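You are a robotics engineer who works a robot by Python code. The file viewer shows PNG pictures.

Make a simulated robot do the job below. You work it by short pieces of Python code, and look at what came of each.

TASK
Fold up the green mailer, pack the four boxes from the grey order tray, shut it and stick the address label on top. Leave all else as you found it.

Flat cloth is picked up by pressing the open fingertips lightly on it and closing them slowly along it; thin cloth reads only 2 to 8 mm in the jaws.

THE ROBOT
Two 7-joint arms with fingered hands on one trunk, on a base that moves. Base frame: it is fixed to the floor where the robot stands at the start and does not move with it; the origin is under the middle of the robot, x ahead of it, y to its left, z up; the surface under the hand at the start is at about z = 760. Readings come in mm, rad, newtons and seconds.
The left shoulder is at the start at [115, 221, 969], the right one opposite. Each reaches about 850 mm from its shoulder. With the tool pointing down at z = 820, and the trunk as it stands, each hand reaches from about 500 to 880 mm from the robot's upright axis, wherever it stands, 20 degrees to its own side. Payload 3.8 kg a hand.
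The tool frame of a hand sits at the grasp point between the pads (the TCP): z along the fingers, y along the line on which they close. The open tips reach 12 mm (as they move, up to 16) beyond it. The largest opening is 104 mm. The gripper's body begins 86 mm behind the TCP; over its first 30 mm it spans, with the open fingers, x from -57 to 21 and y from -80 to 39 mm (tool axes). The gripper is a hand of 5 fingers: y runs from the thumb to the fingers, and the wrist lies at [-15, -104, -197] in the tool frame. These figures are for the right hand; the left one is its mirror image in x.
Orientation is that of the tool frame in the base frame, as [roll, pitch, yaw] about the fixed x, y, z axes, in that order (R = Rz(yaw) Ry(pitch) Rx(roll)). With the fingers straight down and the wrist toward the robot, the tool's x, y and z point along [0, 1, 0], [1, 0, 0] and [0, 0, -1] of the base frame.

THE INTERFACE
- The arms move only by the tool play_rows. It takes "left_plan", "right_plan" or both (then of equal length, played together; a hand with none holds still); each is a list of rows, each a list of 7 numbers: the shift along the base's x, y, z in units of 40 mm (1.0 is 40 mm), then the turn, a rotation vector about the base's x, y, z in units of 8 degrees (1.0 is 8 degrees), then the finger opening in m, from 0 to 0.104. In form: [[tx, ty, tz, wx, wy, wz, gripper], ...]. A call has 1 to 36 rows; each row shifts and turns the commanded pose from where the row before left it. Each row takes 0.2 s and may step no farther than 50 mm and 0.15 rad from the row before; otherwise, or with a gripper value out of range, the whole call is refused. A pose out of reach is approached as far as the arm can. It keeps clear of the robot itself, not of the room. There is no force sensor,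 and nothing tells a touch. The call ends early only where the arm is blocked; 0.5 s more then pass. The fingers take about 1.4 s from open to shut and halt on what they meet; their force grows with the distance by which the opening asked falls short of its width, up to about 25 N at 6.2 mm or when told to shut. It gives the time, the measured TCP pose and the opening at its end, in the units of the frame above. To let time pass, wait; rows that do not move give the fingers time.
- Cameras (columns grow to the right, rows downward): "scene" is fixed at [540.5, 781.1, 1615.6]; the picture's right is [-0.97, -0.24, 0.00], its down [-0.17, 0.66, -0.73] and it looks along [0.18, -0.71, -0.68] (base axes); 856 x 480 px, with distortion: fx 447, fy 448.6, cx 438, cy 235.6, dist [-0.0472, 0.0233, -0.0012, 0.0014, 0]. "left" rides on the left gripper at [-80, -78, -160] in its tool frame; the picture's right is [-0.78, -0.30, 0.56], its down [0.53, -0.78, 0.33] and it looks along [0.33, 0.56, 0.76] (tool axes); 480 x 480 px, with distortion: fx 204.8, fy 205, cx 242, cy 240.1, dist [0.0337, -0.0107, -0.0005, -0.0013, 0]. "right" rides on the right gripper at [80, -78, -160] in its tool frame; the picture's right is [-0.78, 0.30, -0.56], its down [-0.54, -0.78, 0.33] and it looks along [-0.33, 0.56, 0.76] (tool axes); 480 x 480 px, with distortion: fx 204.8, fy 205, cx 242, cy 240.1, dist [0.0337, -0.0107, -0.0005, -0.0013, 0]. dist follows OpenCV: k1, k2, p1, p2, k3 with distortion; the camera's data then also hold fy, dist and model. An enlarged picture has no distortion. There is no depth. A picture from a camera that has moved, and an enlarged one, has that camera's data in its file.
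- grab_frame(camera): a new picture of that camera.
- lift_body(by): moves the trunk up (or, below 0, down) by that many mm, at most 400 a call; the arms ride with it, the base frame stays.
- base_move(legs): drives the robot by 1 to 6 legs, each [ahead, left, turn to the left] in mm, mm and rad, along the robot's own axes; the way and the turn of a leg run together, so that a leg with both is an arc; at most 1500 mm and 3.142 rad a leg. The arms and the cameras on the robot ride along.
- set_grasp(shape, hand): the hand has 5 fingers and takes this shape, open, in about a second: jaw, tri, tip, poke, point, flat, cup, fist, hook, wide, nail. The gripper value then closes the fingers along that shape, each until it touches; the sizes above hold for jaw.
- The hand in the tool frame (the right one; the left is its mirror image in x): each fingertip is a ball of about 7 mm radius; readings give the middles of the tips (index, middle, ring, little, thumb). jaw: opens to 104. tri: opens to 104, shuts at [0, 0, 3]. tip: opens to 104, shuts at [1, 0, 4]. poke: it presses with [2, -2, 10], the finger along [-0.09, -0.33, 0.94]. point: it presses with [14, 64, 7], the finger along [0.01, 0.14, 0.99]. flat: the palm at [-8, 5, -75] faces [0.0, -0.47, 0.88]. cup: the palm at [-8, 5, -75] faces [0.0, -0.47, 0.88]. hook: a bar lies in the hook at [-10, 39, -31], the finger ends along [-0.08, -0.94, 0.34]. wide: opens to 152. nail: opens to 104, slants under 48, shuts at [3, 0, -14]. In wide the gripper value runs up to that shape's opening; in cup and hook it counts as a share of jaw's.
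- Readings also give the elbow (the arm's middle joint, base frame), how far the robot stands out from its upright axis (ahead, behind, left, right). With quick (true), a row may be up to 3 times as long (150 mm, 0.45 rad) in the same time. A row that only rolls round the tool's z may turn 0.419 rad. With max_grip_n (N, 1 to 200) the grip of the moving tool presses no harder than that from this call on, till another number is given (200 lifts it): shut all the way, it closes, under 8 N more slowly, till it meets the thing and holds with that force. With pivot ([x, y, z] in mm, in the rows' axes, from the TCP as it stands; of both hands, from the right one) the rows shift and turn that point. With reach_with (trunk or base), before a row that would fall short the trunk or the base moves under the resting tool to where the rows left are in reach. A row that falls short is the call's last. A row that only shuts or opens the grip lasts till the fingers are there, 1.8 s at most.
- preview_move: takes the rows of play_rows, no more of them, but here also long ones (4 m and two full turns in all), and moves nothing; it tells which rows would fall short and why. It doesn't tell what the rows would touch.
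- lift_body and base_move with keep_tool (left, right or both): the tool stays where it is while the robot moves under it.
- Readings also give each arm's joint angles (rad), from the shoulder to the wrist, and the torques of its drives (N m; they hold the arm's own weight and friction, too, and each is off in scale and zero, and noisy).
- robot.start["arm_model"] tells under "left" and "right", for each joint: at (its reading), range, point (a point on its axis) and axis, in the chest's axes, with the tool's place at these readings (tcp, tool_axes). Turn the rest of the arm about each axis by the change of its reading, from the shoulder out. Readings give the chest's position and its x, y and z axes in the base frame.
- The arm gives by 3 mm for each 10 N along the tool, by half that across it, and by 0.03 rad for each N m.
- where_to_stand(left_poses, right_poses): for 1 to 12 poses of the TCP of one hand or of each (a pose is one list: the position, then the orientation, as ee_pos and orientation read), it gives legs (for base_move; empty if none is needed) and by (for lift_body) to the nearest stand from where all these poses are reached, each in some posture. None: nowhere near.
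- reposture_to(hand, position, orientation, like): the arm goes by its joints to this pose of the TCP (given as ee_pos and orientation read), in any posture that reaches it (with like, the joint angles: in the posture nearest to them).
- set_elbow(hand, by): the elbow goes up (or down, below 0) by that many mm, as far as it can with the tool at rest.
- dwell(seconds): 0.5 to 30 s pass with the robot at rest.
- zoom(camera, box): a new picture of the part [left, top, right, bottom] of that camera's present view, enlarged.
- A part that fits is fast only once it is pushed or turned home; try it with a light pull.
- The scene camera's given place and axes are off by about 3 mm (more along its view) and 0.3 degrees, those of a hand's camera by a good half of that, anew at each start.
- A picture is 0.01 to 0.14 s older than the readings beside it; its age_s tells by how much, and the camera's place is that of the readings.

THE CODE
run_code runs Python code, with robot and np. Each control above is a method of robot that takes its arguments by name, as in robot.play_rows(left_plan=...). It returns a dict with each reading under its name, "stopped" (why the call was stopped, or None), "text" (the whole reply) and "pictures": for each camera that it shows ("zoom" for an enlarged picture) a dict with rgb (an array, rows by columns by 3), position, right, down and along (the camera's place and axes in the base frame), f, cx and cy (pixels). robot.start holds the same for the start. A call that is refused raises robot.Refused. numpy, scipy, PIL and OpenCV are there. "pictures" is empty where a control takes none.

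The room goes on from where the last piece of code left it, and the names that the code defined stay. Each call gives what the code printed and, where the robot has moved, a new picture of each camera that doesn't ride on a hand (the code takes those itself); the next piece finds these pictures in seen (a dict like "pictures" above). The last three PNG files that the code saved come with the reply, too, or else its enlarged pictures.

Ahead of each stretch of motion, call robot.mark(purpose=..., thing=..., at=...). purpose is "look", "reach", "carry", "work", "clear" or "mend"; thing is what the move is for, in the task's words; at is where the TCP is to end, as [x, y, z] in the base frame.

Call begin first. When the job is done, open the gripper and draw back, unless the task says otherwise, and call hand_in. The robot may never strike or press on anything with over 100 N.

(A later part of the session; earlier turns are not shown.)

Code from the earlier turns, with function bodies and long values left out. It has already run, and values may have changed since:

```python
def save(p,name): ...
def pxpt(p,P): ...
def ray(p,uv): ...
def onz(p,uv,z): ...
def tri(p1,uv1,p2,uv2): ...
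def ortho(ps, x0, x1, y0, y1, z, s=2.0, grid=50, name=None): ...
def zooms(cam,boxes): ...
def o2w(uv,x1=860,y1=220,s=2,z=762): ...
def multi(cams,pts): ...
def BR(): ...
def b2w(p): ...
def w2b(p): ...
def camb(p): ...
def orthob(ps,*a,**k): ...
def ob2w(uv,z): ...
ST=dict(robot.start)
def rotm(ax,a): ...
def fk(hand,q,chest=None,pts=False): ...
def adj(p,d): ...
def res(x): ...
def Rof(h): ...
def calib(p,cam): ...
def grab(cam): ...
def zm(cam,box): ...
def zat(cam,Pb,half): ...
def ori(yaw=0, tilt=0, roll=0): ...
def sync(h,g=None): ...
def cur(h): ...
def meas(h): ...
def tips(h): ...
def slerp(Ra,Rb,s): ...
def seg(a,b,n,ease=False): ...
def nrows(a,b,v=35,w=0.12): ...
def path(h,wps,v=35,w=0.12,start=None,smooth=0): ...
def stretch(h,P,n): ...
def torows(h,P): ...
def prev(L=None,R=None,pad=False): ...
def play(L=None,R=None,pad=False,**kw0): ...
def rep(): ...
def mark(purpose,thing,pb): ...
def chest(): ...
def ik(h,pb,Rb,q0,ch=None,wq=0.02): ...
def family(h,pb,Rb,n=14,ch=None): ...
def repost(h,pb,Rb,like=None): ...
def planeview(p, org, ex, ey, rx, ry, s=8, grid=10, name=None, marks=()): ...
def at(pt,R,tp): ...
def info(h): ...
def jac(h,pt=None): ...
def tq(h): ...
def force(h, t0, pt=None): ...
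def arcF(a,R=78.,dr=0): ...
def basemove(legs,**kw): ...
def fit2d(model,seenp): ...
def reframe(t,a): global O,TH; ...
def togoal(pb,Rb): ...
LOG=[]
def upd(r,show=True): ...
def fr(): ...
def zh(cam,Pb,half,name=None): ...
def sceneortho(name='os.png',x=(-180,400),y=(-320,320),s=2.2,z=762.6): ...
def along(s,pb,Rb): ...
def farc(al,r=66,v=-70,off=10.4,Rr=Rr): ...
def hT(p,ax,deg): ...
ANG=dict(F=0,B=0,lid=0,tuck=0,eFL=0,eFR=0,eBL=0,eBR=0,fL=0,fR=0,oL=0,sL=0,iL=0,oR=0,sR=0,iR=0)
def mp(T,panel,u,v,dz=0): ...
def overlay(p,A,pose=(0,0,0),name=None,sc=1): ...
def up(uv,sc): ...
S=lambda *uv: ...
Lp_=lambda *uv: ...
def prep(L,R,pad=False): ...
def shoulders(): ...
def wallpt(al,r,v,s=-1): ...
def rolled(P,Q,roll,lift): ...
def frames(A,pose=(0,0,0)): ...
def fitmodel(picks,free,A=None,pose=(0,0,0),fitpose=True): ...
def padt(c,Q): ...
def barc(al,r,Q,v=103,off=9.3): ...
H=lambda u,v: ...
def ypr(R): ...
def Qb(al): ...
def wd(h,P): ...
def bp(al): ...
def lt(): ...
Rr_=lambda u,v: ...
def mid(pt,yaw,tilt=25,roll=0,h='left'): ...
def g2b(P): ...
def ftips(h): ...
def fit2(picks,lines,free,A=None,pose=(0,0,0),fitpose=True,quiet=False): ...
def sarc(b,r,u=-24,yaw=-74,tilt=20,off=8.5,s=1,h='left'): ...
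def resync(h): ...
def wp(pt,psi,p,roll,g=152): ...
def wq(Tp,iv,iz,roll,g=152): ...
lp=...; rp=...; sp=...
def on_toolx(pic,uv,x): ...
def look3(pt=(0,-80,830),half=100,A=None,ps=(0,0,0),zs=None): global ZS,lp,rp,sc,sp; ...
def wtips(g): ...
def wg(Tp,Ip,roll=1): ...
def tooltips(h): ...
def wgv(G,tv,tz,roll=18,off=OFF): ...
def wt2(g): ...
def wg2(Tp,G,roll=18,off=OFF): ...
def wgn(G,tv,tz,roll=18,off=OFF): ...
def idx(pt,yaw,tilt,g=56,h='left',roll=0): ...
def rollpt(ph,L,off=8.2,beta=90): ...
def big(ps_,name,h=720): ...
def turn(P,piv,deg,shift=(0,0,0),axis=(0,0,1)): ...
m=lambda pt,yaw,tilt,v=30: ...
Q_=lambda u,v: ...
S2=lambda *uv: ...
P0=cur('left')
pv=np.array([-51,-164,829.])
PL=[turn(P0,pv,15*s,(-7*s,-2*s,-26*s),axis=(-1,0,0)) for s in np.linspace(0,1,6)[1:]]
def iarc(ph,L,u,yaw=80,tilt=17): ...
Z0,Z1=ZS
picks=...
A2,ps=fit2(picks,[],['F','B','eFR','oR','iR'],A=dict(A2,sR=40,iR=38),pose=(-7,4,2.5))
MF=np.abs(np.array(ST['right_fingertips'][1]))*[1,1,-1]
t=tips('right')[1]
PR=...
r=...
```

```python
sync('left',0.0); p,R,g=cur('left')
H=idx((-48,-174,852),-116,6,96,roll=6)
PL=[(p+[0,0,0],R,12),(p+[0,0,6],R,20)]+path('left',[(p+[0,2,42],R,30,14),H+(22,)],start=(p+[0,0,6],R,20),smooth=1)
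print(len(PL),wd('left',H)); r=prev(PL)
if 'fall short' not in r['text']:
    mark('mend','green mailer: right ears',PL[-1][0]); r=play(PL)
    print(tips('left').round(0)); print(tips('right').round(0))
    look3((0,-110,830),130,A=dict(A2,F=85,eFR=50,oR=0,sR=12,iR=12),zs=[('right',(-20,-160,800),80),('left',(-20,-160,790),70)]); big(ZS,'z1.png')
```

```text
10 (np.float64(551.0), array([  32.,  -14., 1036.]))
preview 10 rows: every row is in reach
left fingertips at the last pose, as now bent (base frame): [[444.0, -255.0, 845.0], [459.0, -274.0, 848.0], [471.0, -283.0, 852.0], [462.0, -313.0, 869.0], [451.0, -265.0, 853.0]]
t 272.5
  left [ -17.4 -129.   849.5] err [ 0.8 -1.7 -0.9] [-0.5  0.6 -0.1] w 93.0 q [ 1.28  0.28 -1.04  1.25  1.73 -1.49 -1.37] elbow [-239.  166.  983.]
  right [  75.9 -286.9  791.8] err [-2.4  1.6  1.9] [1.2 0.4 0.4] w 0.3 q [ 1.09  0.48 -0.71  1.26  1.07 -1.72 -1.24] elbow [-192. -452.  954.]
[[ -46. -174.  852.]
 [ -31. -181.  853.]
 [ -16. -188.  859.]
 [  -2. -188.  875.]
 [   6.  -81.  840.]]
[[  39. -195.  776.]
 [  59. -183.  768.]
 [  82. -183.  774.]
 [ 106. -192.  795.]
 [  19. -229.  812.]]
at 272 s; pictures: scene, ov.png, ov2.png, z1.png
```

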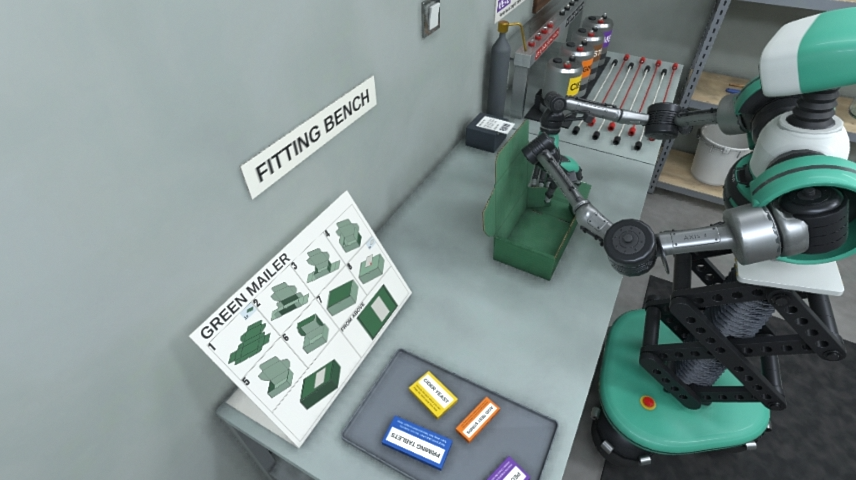

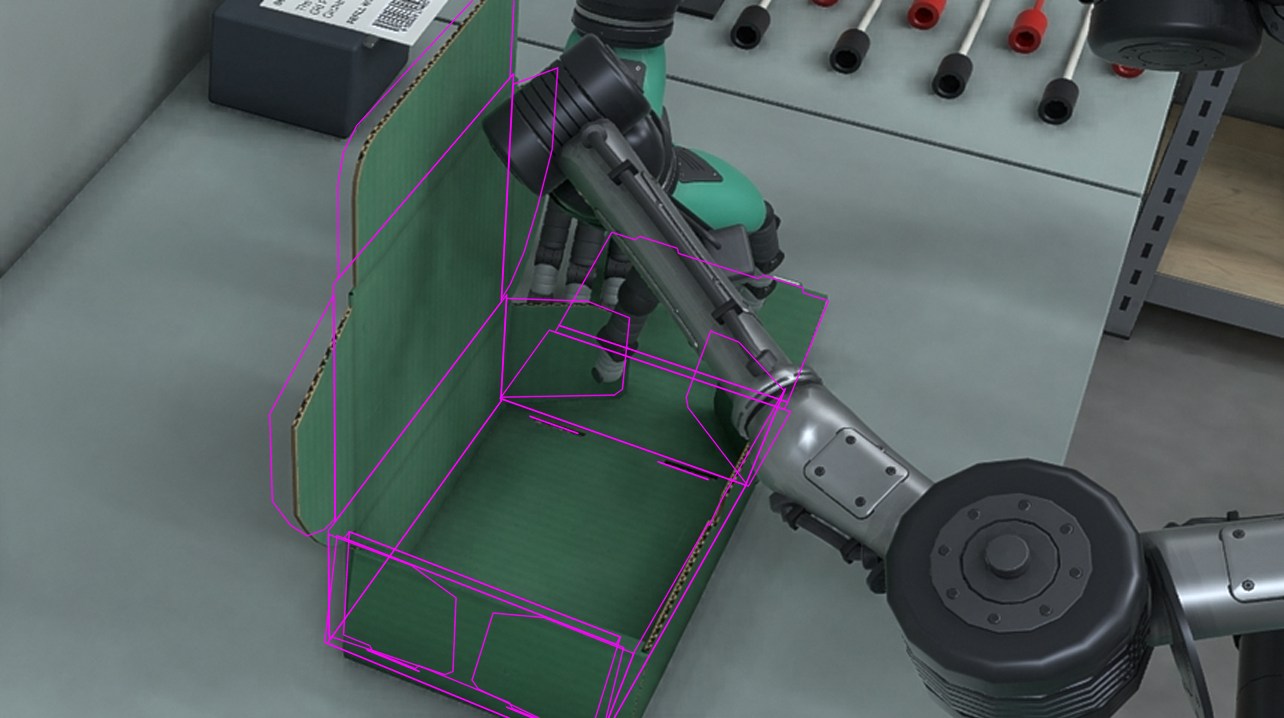

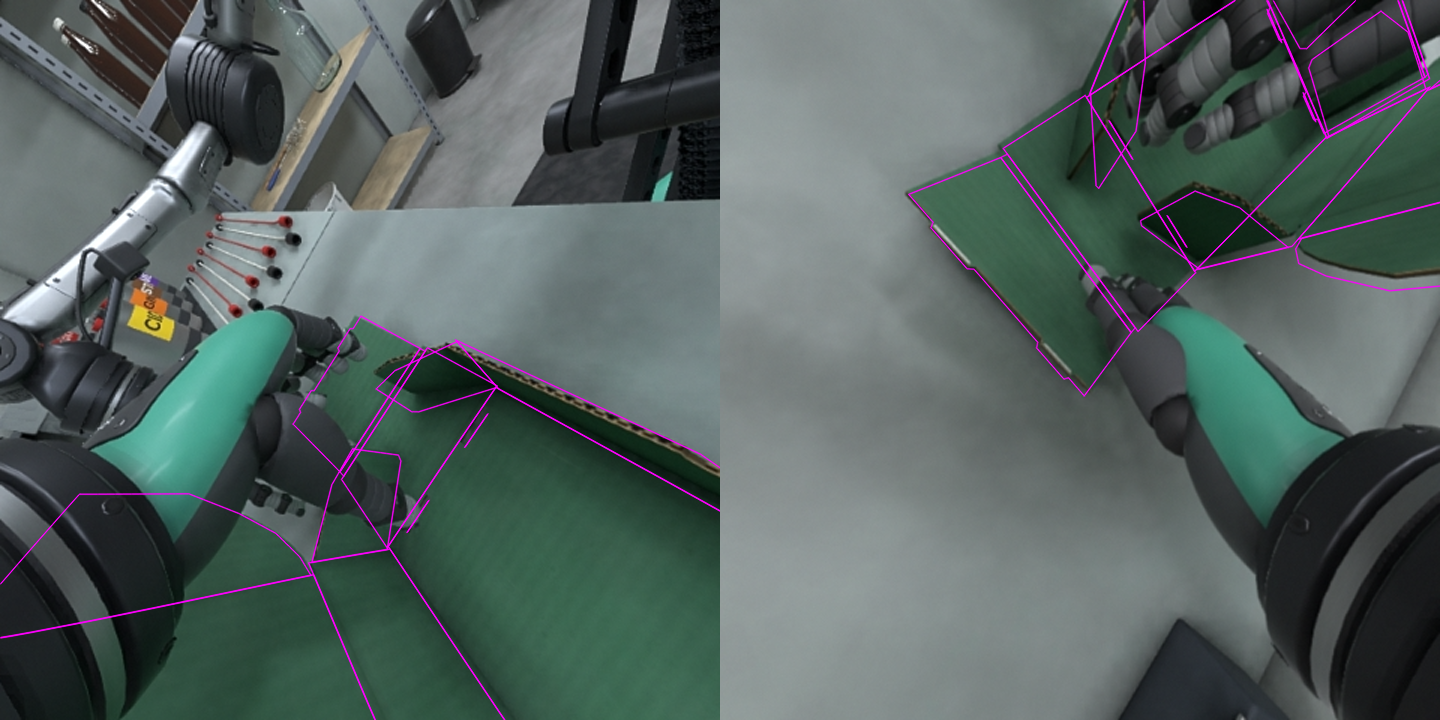

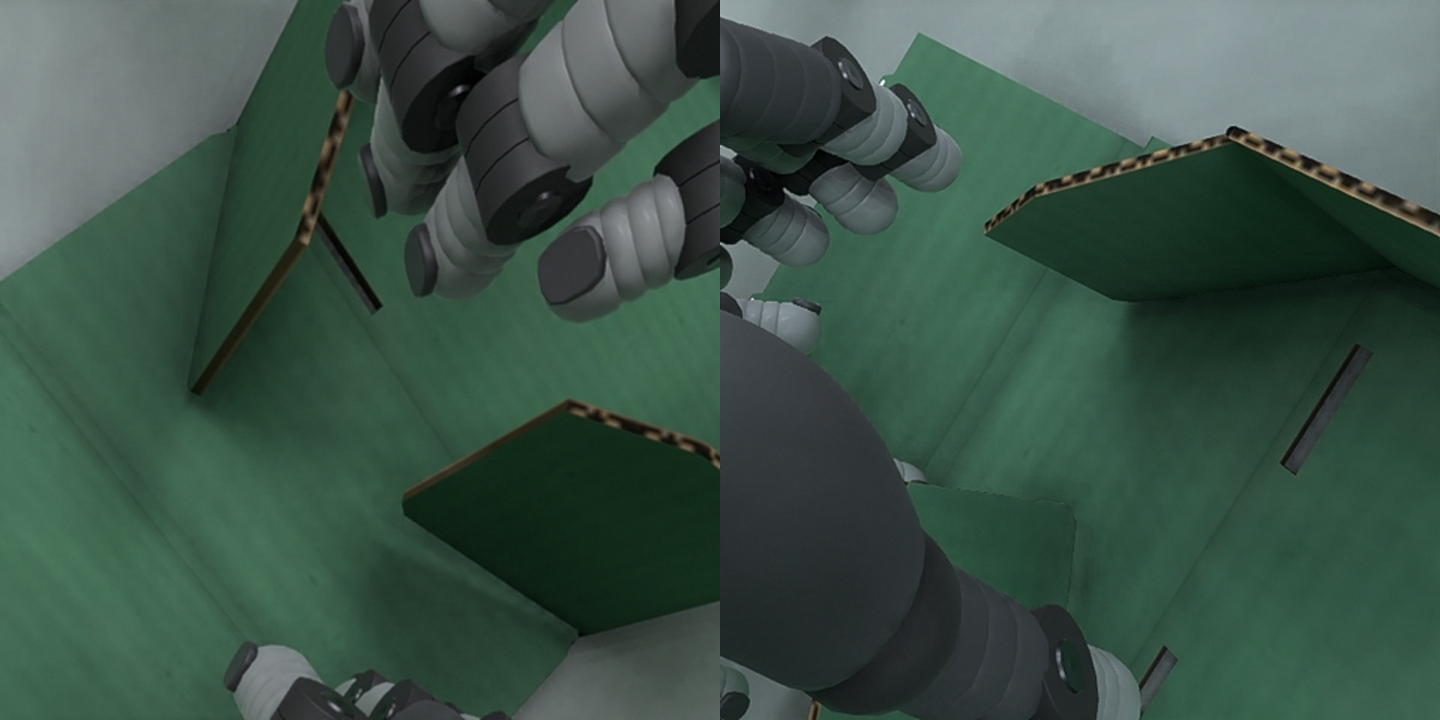

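```python
Z0,Z1=ZS
picks=[(sp,S(294,427),'fL',273,178),(sp,S(296,513),'fL',220,178),(sp,S(512,303),'eBR',152.5,-118),(sp,S(827,297),'iR',-70.7,-281.3),(sp,S(585,434),'floor',25,-114),(sp,S(645,651),'F',-154.5,118),(sp,S(344,655),'oL',78,120.5),
 (Z0,S(196,393),'eFR',-84,-190),(Z0,S(303,241),'eFR',-136.5,-190),(Z0,S(403,500),'eBR',84,-190),(Z0,S(568,402),'eBR',136.5,-190),(Z0,S(578,635),'eBR',79.8,-118),(Z0,S(380,310),'floor',-25,-114),
 (Z1,Q_(987,231),'eFR',-136.5,-190),(Z1,Q_(1035,189),'eFR',-149,-165),(Z1,Q_(1232,133),'eFR',-152.5,-118),(Z1,Q_(919,34),'iR',-70.7,-281.3),(Z1,Q_(1289,468),'floor',-25,-114),(Z1,Q_(1364,349),'floor',-56,-114),(Z1,Q_(1170,653),'floor',25,-114),(Z1,Q_(1072,503),'eBR',84,-190),(rp,Rr_(907,192),'iR',-70.7,-281.3),(rp,Rr_(1086,391),'iR',70.7,-281.3)]
A2,ps=fit2(picks,[],['F','B','eFR','eBR','iR'],A=dict(A2,eFR=35,oR=0,sR=12,iR=12),pose=(-6,1,2))
reframe(ps[:2],np.radians(ps[2])); ANG.update({k:A2[k] for k in ('F','B','eFR','eBR','sR','iR','oR')})
T=frames(ANG); print([mp(T,*q).round(1) for q in (('eFR',-110,-190),('eFR',-110,-118),('eBR',110,-190),('eBR',110,-118),('iR',0,-281.3))]); print(tips('left').round(0),tips('right').round(0)); print(ST['left_fingertips'])
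for e in LOG[-3:]: print(e['time_s'],np.round(e['right_joint torques'],1),e['chest position'])
```

```text
pose [-8.  -0.8  1.9] {'F': 90.5, 'B': 84.7, 'eFR': 35.5, 'eBR': 64.2, 'iR': 14.3} res [0.2 0.3 0.8 1.5 1.1 1.  1.6 2.3 2.3 0.3 1.1 2.3 2.8 1.2 1.9 1.8 2.5 2.2
 1.9 2.5 1.1 1.5 3. ] []
frame [ 498.9 -141.8    0. ] -14.67 edge [array([-233., -125.,  760.]), array([-241.,  175.,  760.])]
[array([ -34.3, -176.6,  794.7]), array([ -76.2, -118. ,  795.1]), array([  15.1, -149.3,  801. ]), array([  79.6, -118. ,  795. ]), array([   0. , -273.3,  796.4])]
[[ -44. -172.  852.]
 [ -29. -179.  853.]
 [ -14. -187.  859.]
 [  -0. -187.  875.]
 [  12.  -80.  840.]] [[  40. -196.  776.]
 [  60. -184.  768.]
 [  84. -185.  774.]
 [ 108. -195.  795.]
 [  19. -229.  812.]]
[[-6.0, 52.9, 3.6], [10.6, 52.8, 4.0], [28.3, 53.1, -0.4], [42.0, 48.7, -15.4], [-0.6, -54.5, 3.0]]
266.1 [11.8  3.9  4.7  6.9  1.   1.   0. ] [-13.3, -145.8, 1118.4]
269.4 [15.3  0.6  3.5  3.3  0.2  0.3  0. ] [-13.8, -147.2, 1119.3]
272.5 [17.7  1.6  3.7  3.3 -0.4 -0.1  0.1] [-13.3, -147.1, 1118.7]
at 272 s; pictures: none, as the robot has not moved
```

```python
sync('left',0.096); sync('right',0.104)
FTL=np.array(ST['left_fingertips']); root=np.array([-76.2,-118])
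def fing(i,pt,yaw,tilt=6,roll=6,g=96):
    Q=ori(yaw,tilt,roll); return (at(pt,Q,FTL[i]),Q,g)
def eF(e,d,z,off=8.3):
    a=np.radians(e); q=root+d*np.array([np.sin(a),-np.cos(a)])+off*np.array([-np.cos(a),-np.sin(a)]); return (q[0],q[1],z)
W=[fing(3,eF(33,62,868,11),-117)+(25,),fing(3,eF(33,62,811,11),-117)+(20,),fing(3,eF(45,62,811),-117)+(13,),fing(3,eF(55,64,811),-117)+(13,),
   fing(3,eF(60,84,811),-117)+(13,),fing(0,eF(66,56,789),-114,roll=4)+(13,),fing(0,eF(78,56,789),-103,roll=2)+(13,),fing(0,eF(90,56,789),-92,roll=0)+(13,),fing(0,(-21,-107,789),-90,roll=0)+(10,)]
PL=path('left',W)
def earang(F2,rt,sg):
    best=0
    for q in F2:
        dx=sg*(q[0]-rt[0]); dy=-(q[1]-rt[1]); d=np.hypot(dx,dy)
        if d<72.5 and dx>-30: best=max(best,np.degrees(np.arctan2(dx,dy)+np.arcsin(min(1,8.2/d))))
    return round(best)
for P in PL:
    F2=P[0]+FTL@P[1].T; print(F2[:,:2].round(0).tolist(),F2[[0,4],2].round(0),earang(F2[:4],root,1),earang(F2[:4],(79.6,-118),-1))
pr,Rr,_=cur('right'); PR=[(pr+[0,0,-min(5,2.5*(i+1))],Rr,104) for i in range(len(PL))]
r=prev(PL,PR)
```

```text
[[-61.0, -168.0], [-46.0, -176.0], [-31.0, -183.0], [-18.0, -184.0], [-6.0, -76.0]] [849. 838.] 35 0
[[-78.0, -164.0], [-63.0, -172.0], [-48.0, -180.0], [-35.0, -180.0], [-23.0, -72.0]] [847. 836.] 31 0
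[[-95.0, -161.0], [-80.0, -168.0], [-65.0, -176.0], [-52.0, -176.0], [-41.0, -68.0]] [845. 835.] 30 0
[[-95.0, -161.0], [-80.0, -168.0], [-65.0, -176.0], [-52.0, -176.0], [-41.0, -68.0]] [826. 816.] 30 0
[[-95.0, -161.0], [-80.0, -168.0], [-65.0, -176.0], [-52.0, -176.0], [-41.0, -68.0]] [807. 797.] 30 0
[[-95.0, -161.0], [-80.0, -168.0], [-65.0, -176.0], [-52.0, -176.0], [-41.0, -68.0]] [788. 778.] 30 0
[[-89.0, -157.0], [-74.0, -164.0], [-58.0, -172.0], [-45.0, -172.0], [-34.0, -64.0]] [788. 778.] 38 0
[[-82.0, -152.0], [-67.0, -160.0], [-52.0, -168.0], [-38.0, -168.0], [-28.0, -60.0]] [788. 778.] 45 0
[[-72.0, -146.0], [-57.0, -154.0], [-42.0, -161.0], [-29.0, -162.0], [-18.0, -54.0]] [788. 778.] 55 0
[[-62.0, -149.0], [-47.0, -157.0], [-32.0, -164.0], [-18.0, -164.0], [-7.0, -57.0]] [788. 778.] 51 0
[[-51.0, -152.0], [-36.0, -159.0], [-21.0, -167.0], [-8.0, -167.0], [3.0, -60.0]] [788. 778.] 52 0
[[-40.0, -150.0], [-25.0, -157.0], [-9.0, -164.0], [5.0, -164.0], [12.0, -56.0]] [788. 778.] 60 0
[[-28.0, -148.0], [-13.0, -155.0], [3.0, -162.0], [17.0, -162.0], [21.0, -53.0]] [789. 779.] 66 0
[[-26.0, -143.0], [-10.0, -148.0], [6.0, -154.0], [21.0, -152.0], [14.0, -44.0]] [789. 779.] 72 67
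[[-23.0, -138.0], [-7.0, -141.0], [10.0, -145.0], [24.0, -142.0], [7.0, -35.0]] [789. 779.] 78 74
[[-22.0, -132.0], [-5.0, -134.0], [12.0, -137.0], [26.0, -132.0], [-2.0, -27.0]] [789. 778.] 84 83
[[-20.0, -126.0], [-4.0, -127.0], [14.0, -127.0], [28.0, -122.0], [-11.0, -20.0]] [789. 778.] 90 95
[[-21.0, -117.0], [-4.0, -117.0], [14.0, -117.0], [27.0, -111.0], [-13.0, -10.0]] [789. 778.] 100 106
[[-21.0, -107.0], [-4.0, -107.0], [13.0, -107.0], [27.0, -101.0], [-16.0, -0.0]] [789. 778.] 110 117
preview 19 rows: every row is in reach
left fingertips at the last pose, as now bent (base frame): [[452.0, -240.0, 788.0], [468.0, -244.0, 788.0], [485.0, -249.0, 792.0], [500.0, -246.0, 807.0], [485.0, -137.0, 778.0]]
right fingertips at the last pose, as now bent (base frame): [[489.0, -344.0, 768.0], [512.0, -337.0, 760.0], [533.0, -345.0, 766.0], [555.0, -359.0, 787.0], [460.0, -370.0, 804.0]]
at 272 s; pictures: scene
```

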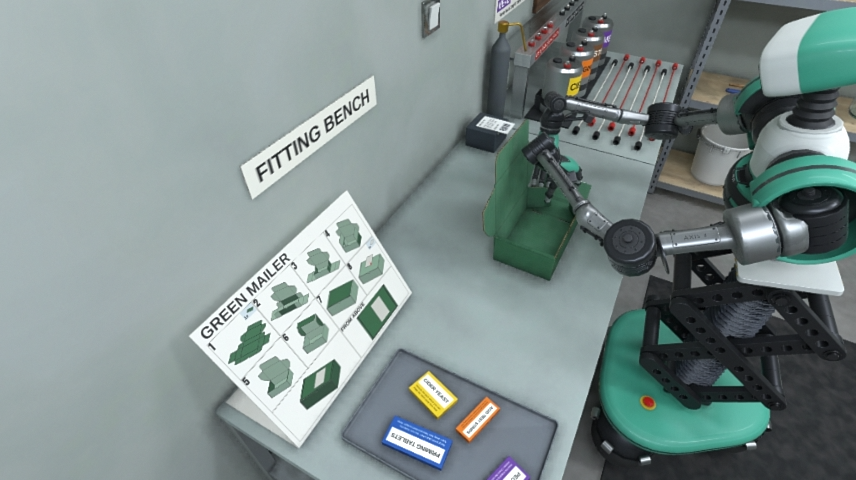

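```python
mark('work','green mailer: right ears',PL[-1][0]); r=play(PL,PR)
print(tips('left').round(0)); print(tips('right').round(0))
look3((0,-90,830),130,A=dict(ANG,eFR=110,eBR=115),zs=[('right',(0,-120,800),70),('left',(0,-105,790),70)]); big(ZS,'z1.png')
```

```text
t 276.8
  left [-14.7 -53.8 787.8] err [0.3 0.2 0.7] [ 0.6 -0.  -0.2] w 94.7 q [ 1.11  0.56 -1.04  1.48  1.63 -1.22 -1.02] elbow [-278.  246.  958.]
  right [  75.7 -288.4  789.5] err [1.5 0.3 2.7] [ 1.2 -0.3 -0.2] w 0.3 q [ 1.09  0.48 -0.7   1.25  1.08 -1.7  -1.25] elbow [-199. -446.  951.]
[[ -21. -109.  789.]
 [  -4. -109.  789.]
 [  14. -109.  793.]
 [  28. -106.  810.]
 [ -14.    3.  779.]]
[[  42. -195.  775.]
 [  63. -184.  766.]
 [  85. -184.  774.]
 [ 109. -195.  795.]
 [  21. -229.  811.]]
at 277 s; pictures: scene, ov.png, ov2.png, z1.png
```

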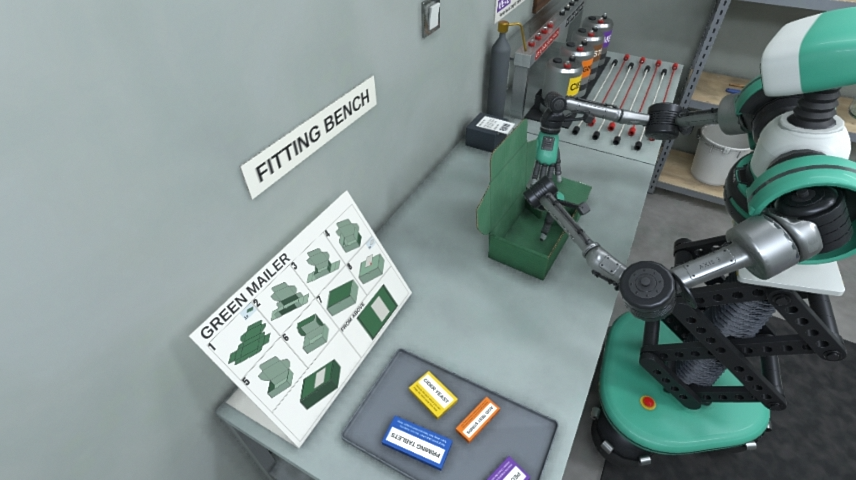

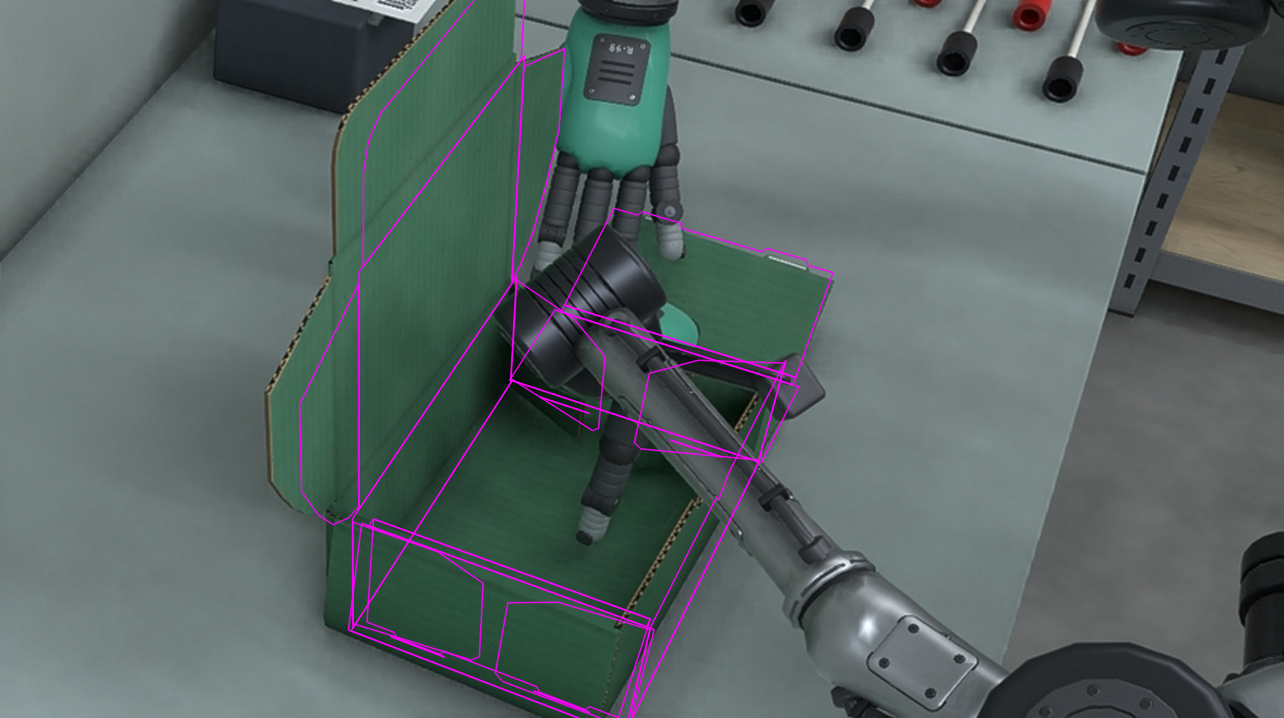

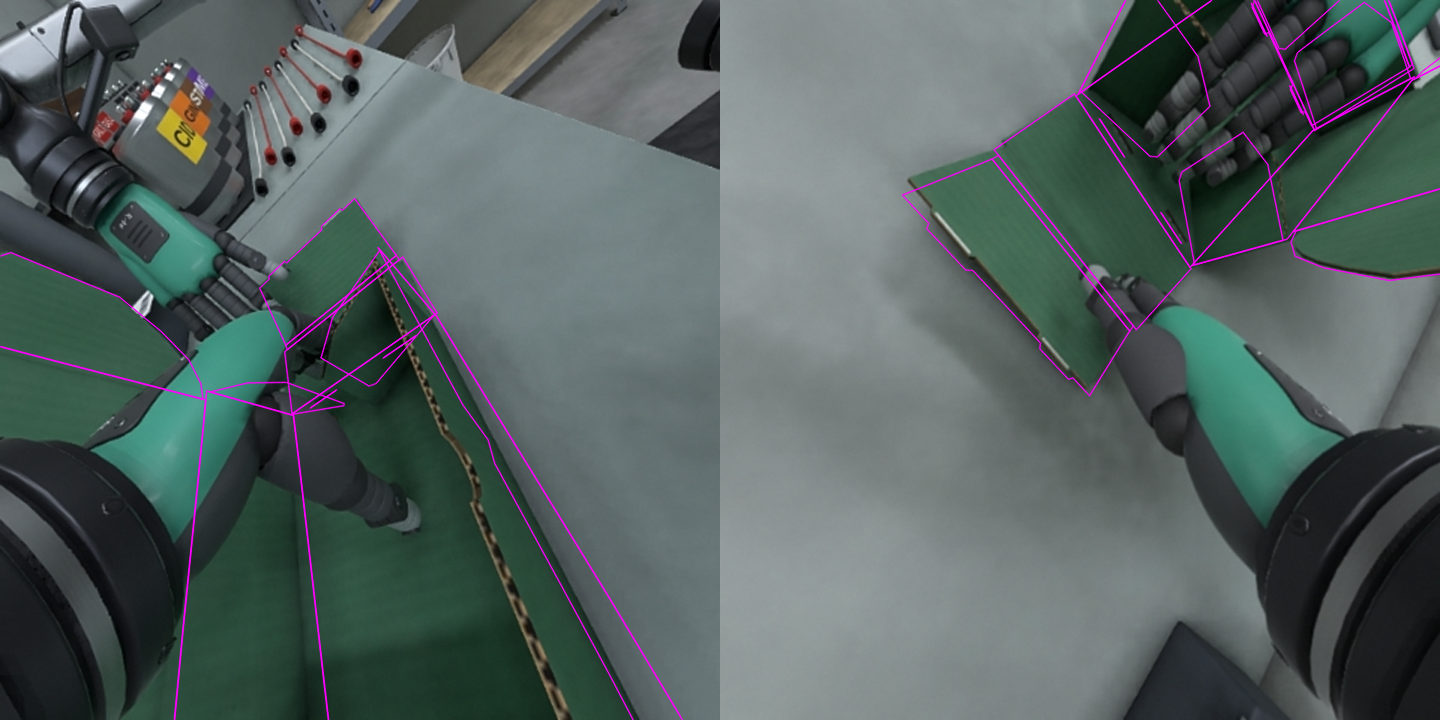

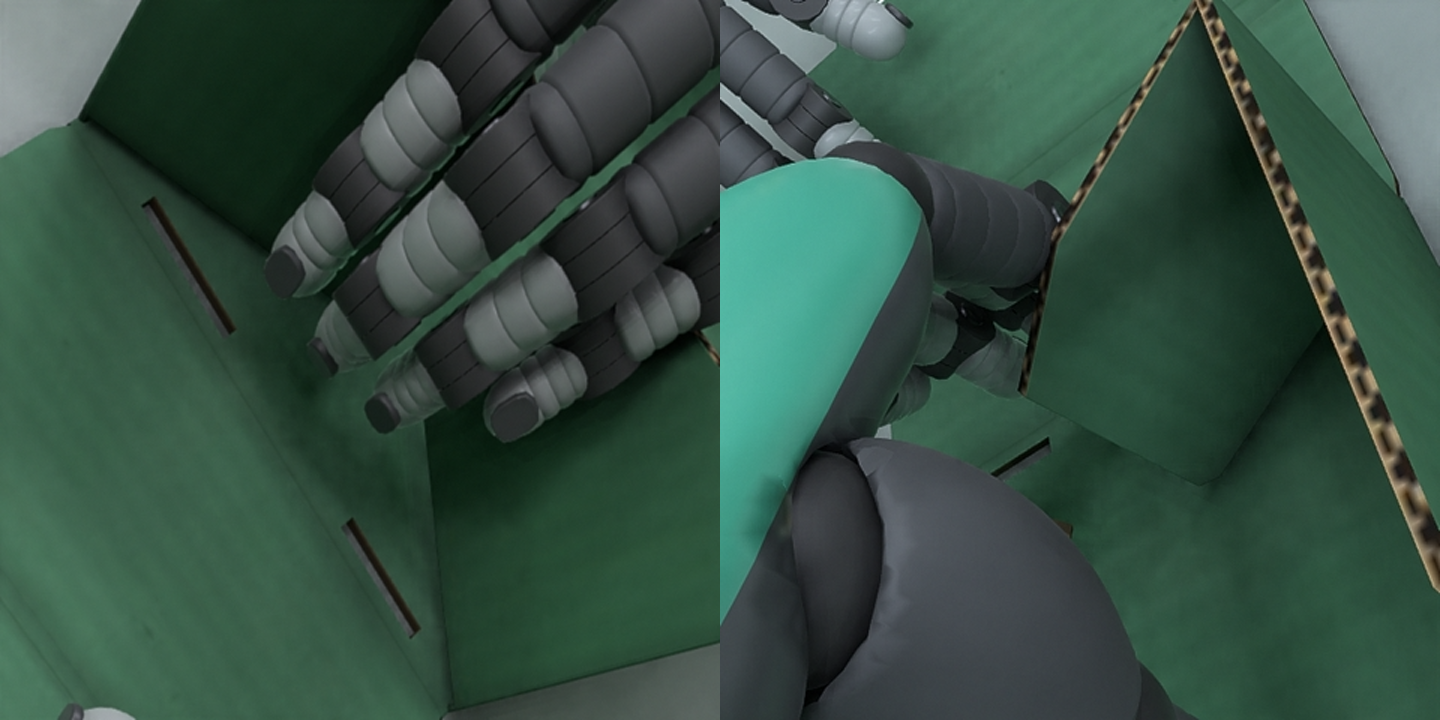

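```python
Z0,Z1=ZS
picks=[(sp,S(267,392),'fL',273,178),(sp,S(270,480),'fL',220,178),(sp,S(831,277),'iR',-70.7,-281.3),(sp,S(619,626),'F',-154.5,118),(sp,S(325,625),'oL',78,120.5),
 (Z0,S(229,333),'floor',-25,-114),(Z0,S(147,203),'floor',-56,-114),(Z0,S(346,523),'floor',25,-114),(Z0,S(416,634),'floor',56,-114),(Z0,S(447,712),'eBR',79.8,-118),
 (Z1,Q_(1024,394),'eFR',-136.5,-190),(Z1,Q_(1200,486),'eFR',-84,-190),(Z1,Q_(1202,2),'eFR',-152.5,-118),(Z1,Q_(1047,442),'floor',-25,-114),(rp,Rr_(908,180),'iR',-70.7,-281.3),(rp,Rr_(1088,393),'iR',70.7,-281.3),(lp,S(356,199),'iR',-70.7,-281.3)]
picks=[p for p in picks if p[2:]!=('floor',-25,-114) or p[0] is Z0]
A2,ps=fit2(picks,[],['F','B','eFR','iR'],A=dict(ANG,eFR=110,eBR=115),pose=(8,0,-3))
reframe(ps[:2],np.radians(ps[2])); ANG.update({k:A2[k] for k in ('F','B','eFR','eBR','iR')})
resync('left'); resync('right'); print(tips('left').round(0)); print(tips('right').round(0))
def chain(b,ph,L,off=8.5):
    b,a1,a2=np.radians([b,b+ph/2,b+ph]); c=np.array([-120.5-79*np.cos(b)-6.2*np.cos(a1),761.6+79*np.sin(b)+6.2*np.sin(a1)])
    return c+L*np.array([-np.cos(a2),np.sin(a2)])+off*np.array([-np.sin(a2),-np.cos(a2)])
pl,Rl,gl=cur('left'); dz=tips('left')[4][2]-770+6
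PL=[(pl+[0,0,-dz*s],Rl,gl) for s in (0.35,0.65,0.85,1)]
pr,Rr,_=cur('right')
P0=[cur('right')]*3
PR=P0+path('right',[m((58,-192,805),104,-24,20),m((35,-262,838),95,-8,30),m((5,-305,815),84,10,30),m((-5,-302,777),80,17,20),m((-8,-260,775),80,17,18)],w=0.14,smooth=1)
PR=PR[:3]+PR[3:]
print(len(PR)); r=prev(PL,PR,pad=True)
```

```text
pose [ 7.5  4.6 -2.1] {'F': 92.4, 'B': 83.9, 'eFR': 119.0, 'iR': 15.0} res [1.4 1.  1.7 0.8 1.  1.7 1.8 1.7 1.3 2.1 0.9 1.9 0.9 1.3 2.4 1.3] []
frame [ 507.4 -139.2    0. ] -16.72 edge [array([-236., -138.,  760.]), array([-254.,  161.,  760.])]
resync left [ 0.2  0.3 -0.3]
resync right [ 1.  -2.1 -5. ]
[[ -25. -115.  789.]
 [  -7. -114.  789.]
 [  10. -114.  793.]
 [  25. -110.  810.]
 [ -22.   -3.  779.]]
[[  42. -198.  775.]
 [  62. -186.  766.]
 [  85. -186.  774.]
 [ 109. -195.  795.]
 [  22. -233.  811.]]
18
preview 18 rows: every row is in reach
left fingertips at the last pose, as now bent (base frame): [[451.0, -242.0, 773.0], [468.0, -246.0, 773.0], [484.0, -251.0, 777.0], [500.0, -251.0, 795.0], [485.0, -136.0, 763.0]]
right fingertips at the last pose, as now bent (base frame): [[402.0, -384.0, 781.0], [427.0, -384.0, 778.0], [442.0, -403.0, 780.0], [451.0, -434.0, 787.0], [357.0, -410.0, 792.0]]
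at 277 s; pictures: scene
```

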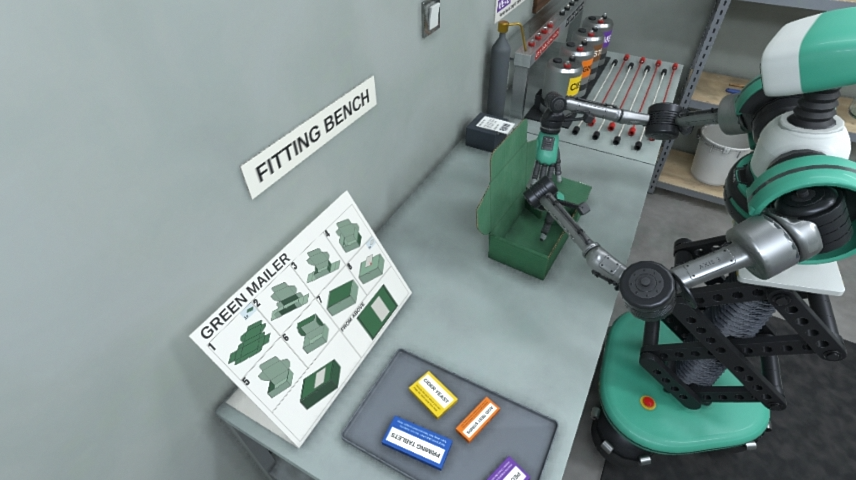

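```python
mark('reach','green mailer: right side wall',PR[-1][0]); r=play(PL,PR,pad=True)
print(tips('left').round(0)); print(tips('right').round(0))
look3((0,-130,830),130,A=ANG,zs=[('right',(0,-220,790),70),('left',(0,-105,790),70)]); big(ZS,'z1.png')
```

```text
t 280.8
  left [-20.8 -59.  776.6] err [-0.6  0.1  5.3] [ 1.2 -0.1 -0.1] w 95.2 q [ 1.1   0.56 -1.05  1.46  1.62 -1.2  -1.03] elbow [-294.  226.  955.]
  right [ -34.2 -351.7  729.9] err [ 0.6 -0.2  2.6] [-1.   0.3 -0.2] w 0.3 q [ 0.19  0.71 -0.    1.67  1.58 -1.32 -1.27] elbow [-371. -553.  882.]
[[ -25. -113.  778.]
 [  -8. -112.  777.]
 [   8. -107.  781.]
 [  22. -114.  800.]
 [ -23.   -3.  769.]]
[[ -30. -265.  780.]
 [  -6. -259.  779.]
 [  14. -272.  779.]
 [  31. -300.  786.]
 [ -66. -304.  791.]]
at 281 s; pictures: scene, ov.png, ov2.png, z1.png
```

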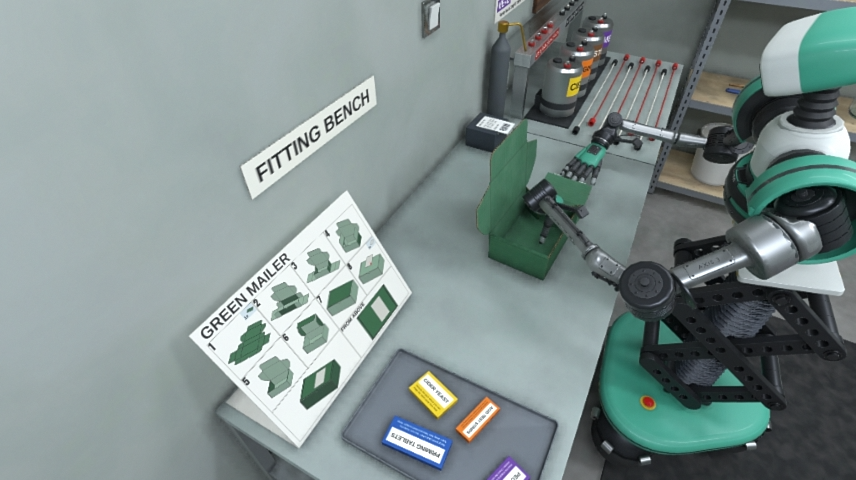

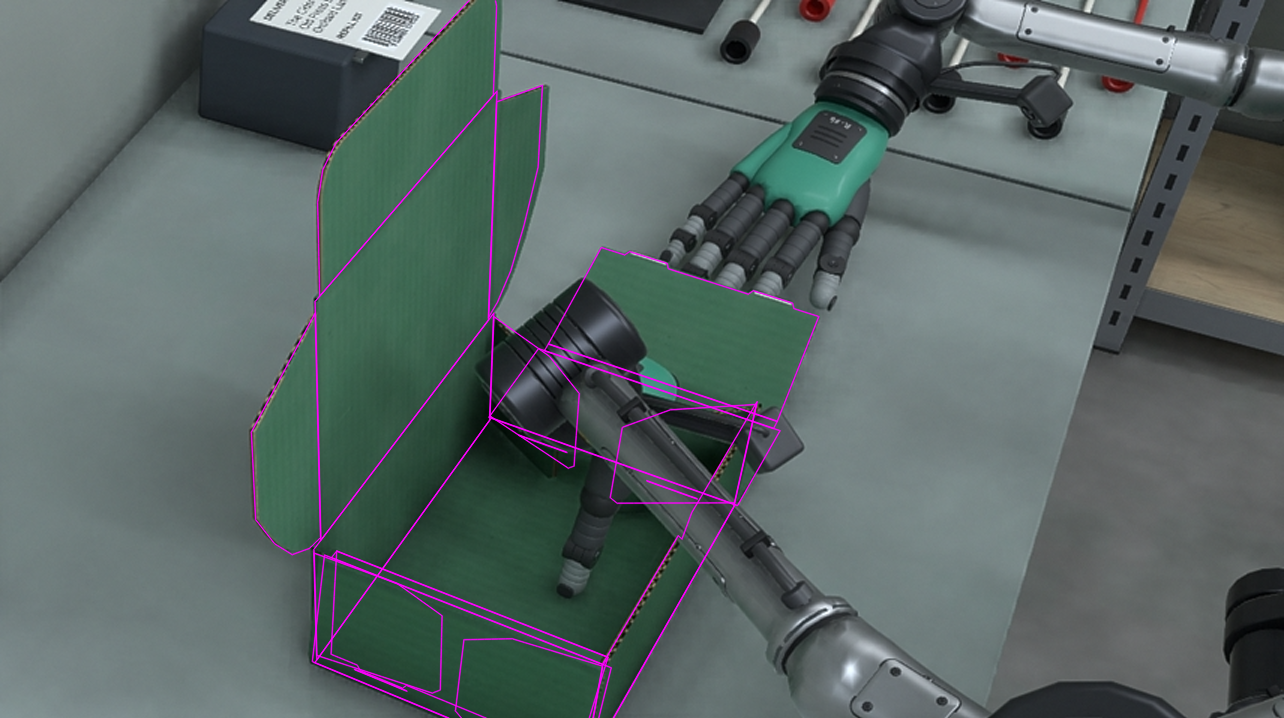

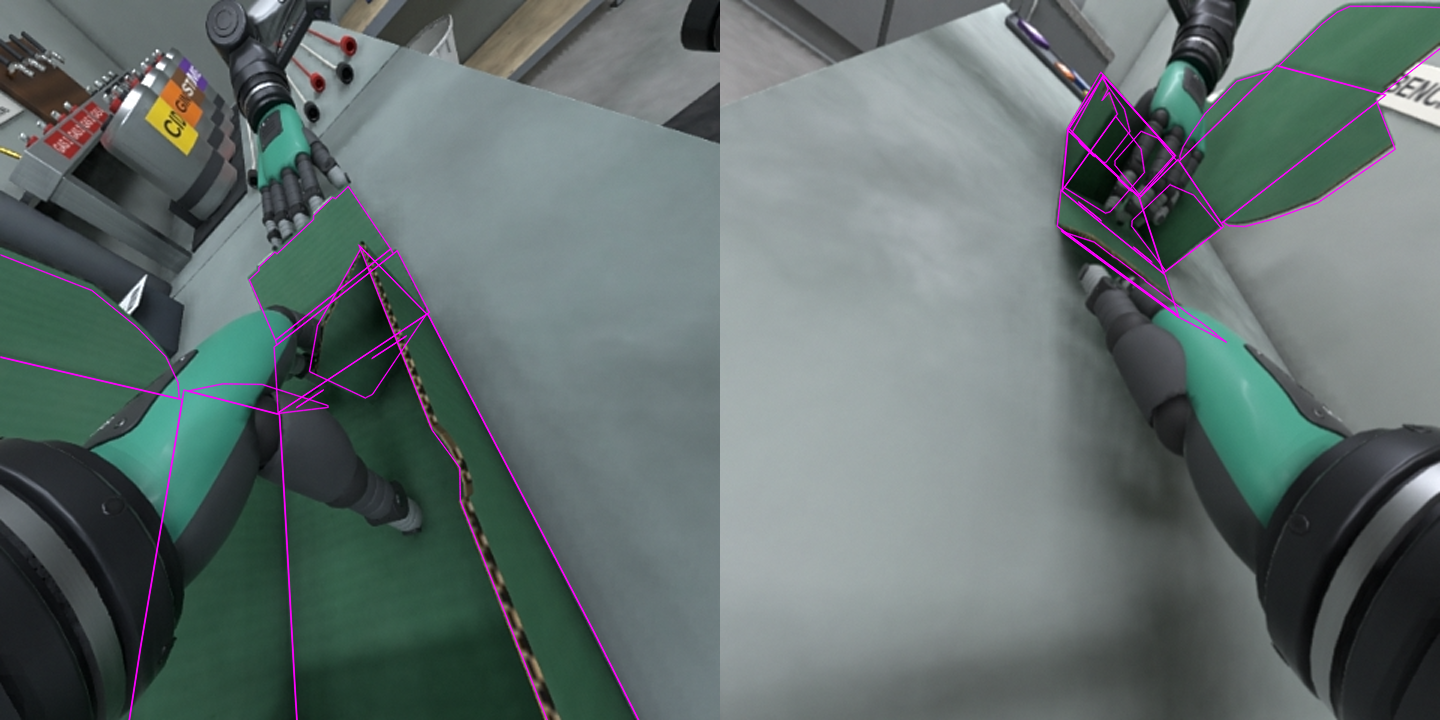

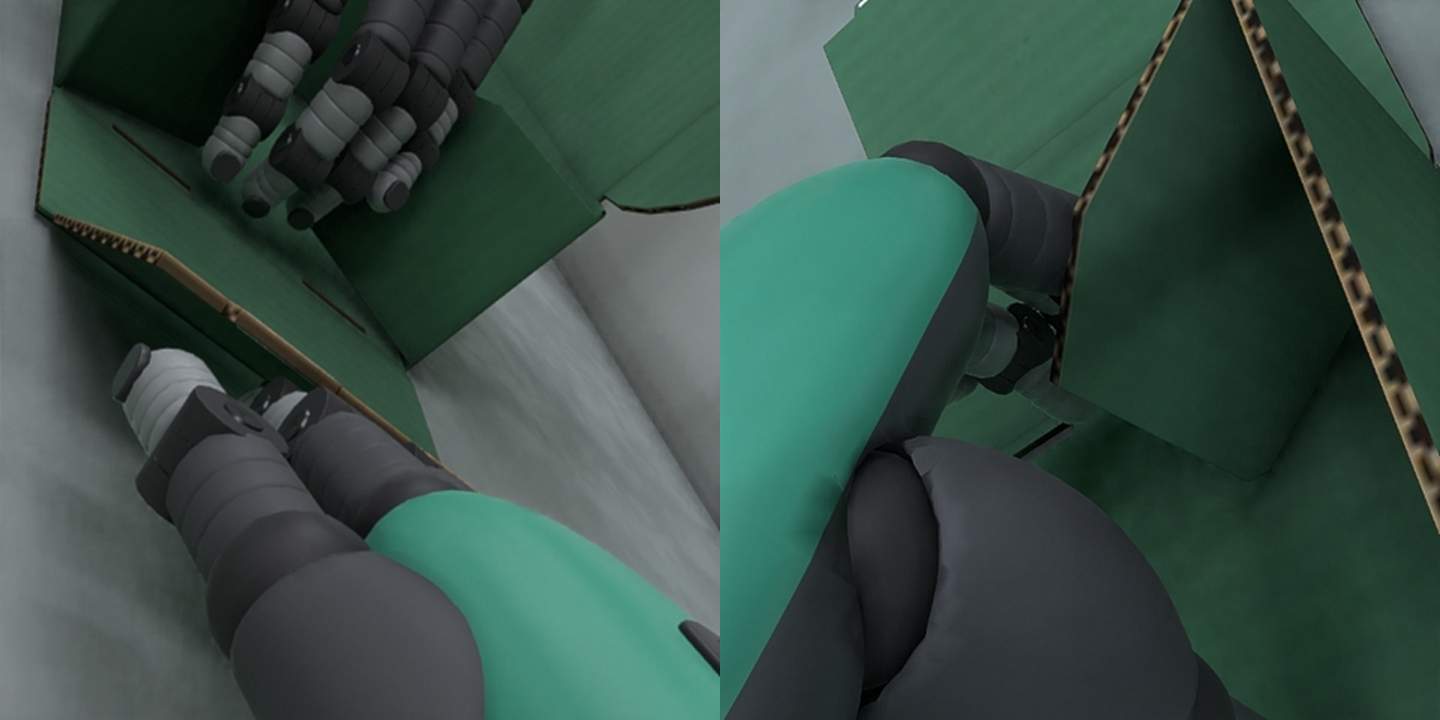

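```python
sync('right',0.104); MF=np.abs(np.array(ST['right_fingertips'][1]))*[1,1,-1]; print(MF)
def rch(b,ph,L,u=-6,yaw=82,tilt=17,off=8.5):
    v,z=chain(b,ph,L,off); return mid((u,v,z),yaw,tilt,h='right')
PR=[rch(0,32,52),rch(3,39,52),rch(10,42,51),rch(18,44,50,tilt=16),rch(26,46,50,tilt=14,yaw=83),rch(34,48,50,tilt=12,yaw=84),rch(42,50,50,tilt=9,yaw=85),rch(50,51,50,tilt=6,yaw=86),rch(57,51,50,tilt=4,yaw=87)]
r=prev(None,PR)
if 'fall short' not in r['text']:
    mark('work','green mailer: right side wall',PR[-1][0]); r=play(None,PR)
    print(tips('left').round(0)); print(tips('right').round(0))
    look3((0,-110,830),130,A=dict(ANG,oR=57,sR=26,iR=25),zs=[('right',(-40,-150,830),80),('left',(-20,-130,830),80)]); big(ZS,'z1.png')
```

```text
[ 10.7 106.1 -20.3]
preview 9 rows: every row is in reach
right fingertips at the last pose, as now bent (base frame): [[432.0, -290.0, 889.0], [456.0, -287.0, 885.0], [474.0, -303.0, 888.0], [487.0, -331.0, 900.0], [391.0, -318.0, 908.0]]
t 283.2
  left [-20.8 -59.4 776.4] err [-0.6 -0.3  5.1] [ 1.1 -0.2 -0.1] w 95.1 q [ 1.09  0.56 -1.04  1.46  1.62 -1.2  -1.04] elbow [-294.  231.  952.]
  right [ -23.2 -261.2  857. ] err [-1.1 -0.5  0.5] [-0.1 -0.1 -0.1] w 0.3 q [ 0.66  0.71 -0.31  1.86  1.42 -1.54 -0.79] elbow [-277. -535.  913.]
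[[ -25. -114.  777.]
 [  -8. -112.  777.]
 [   8. -108.  781.]
 [  22. -114.  800.]
 [ -23.   -3.  769.]]
[[ -30. -166.  888.]
 [  -7. -157.  885.]
 [  15. -167.  887.]
 [  35. -192.  899.]
 [ -60. -206.  908.]]
at 283 s; pictures: scene, ov.png, ov2.png, z1.png
```

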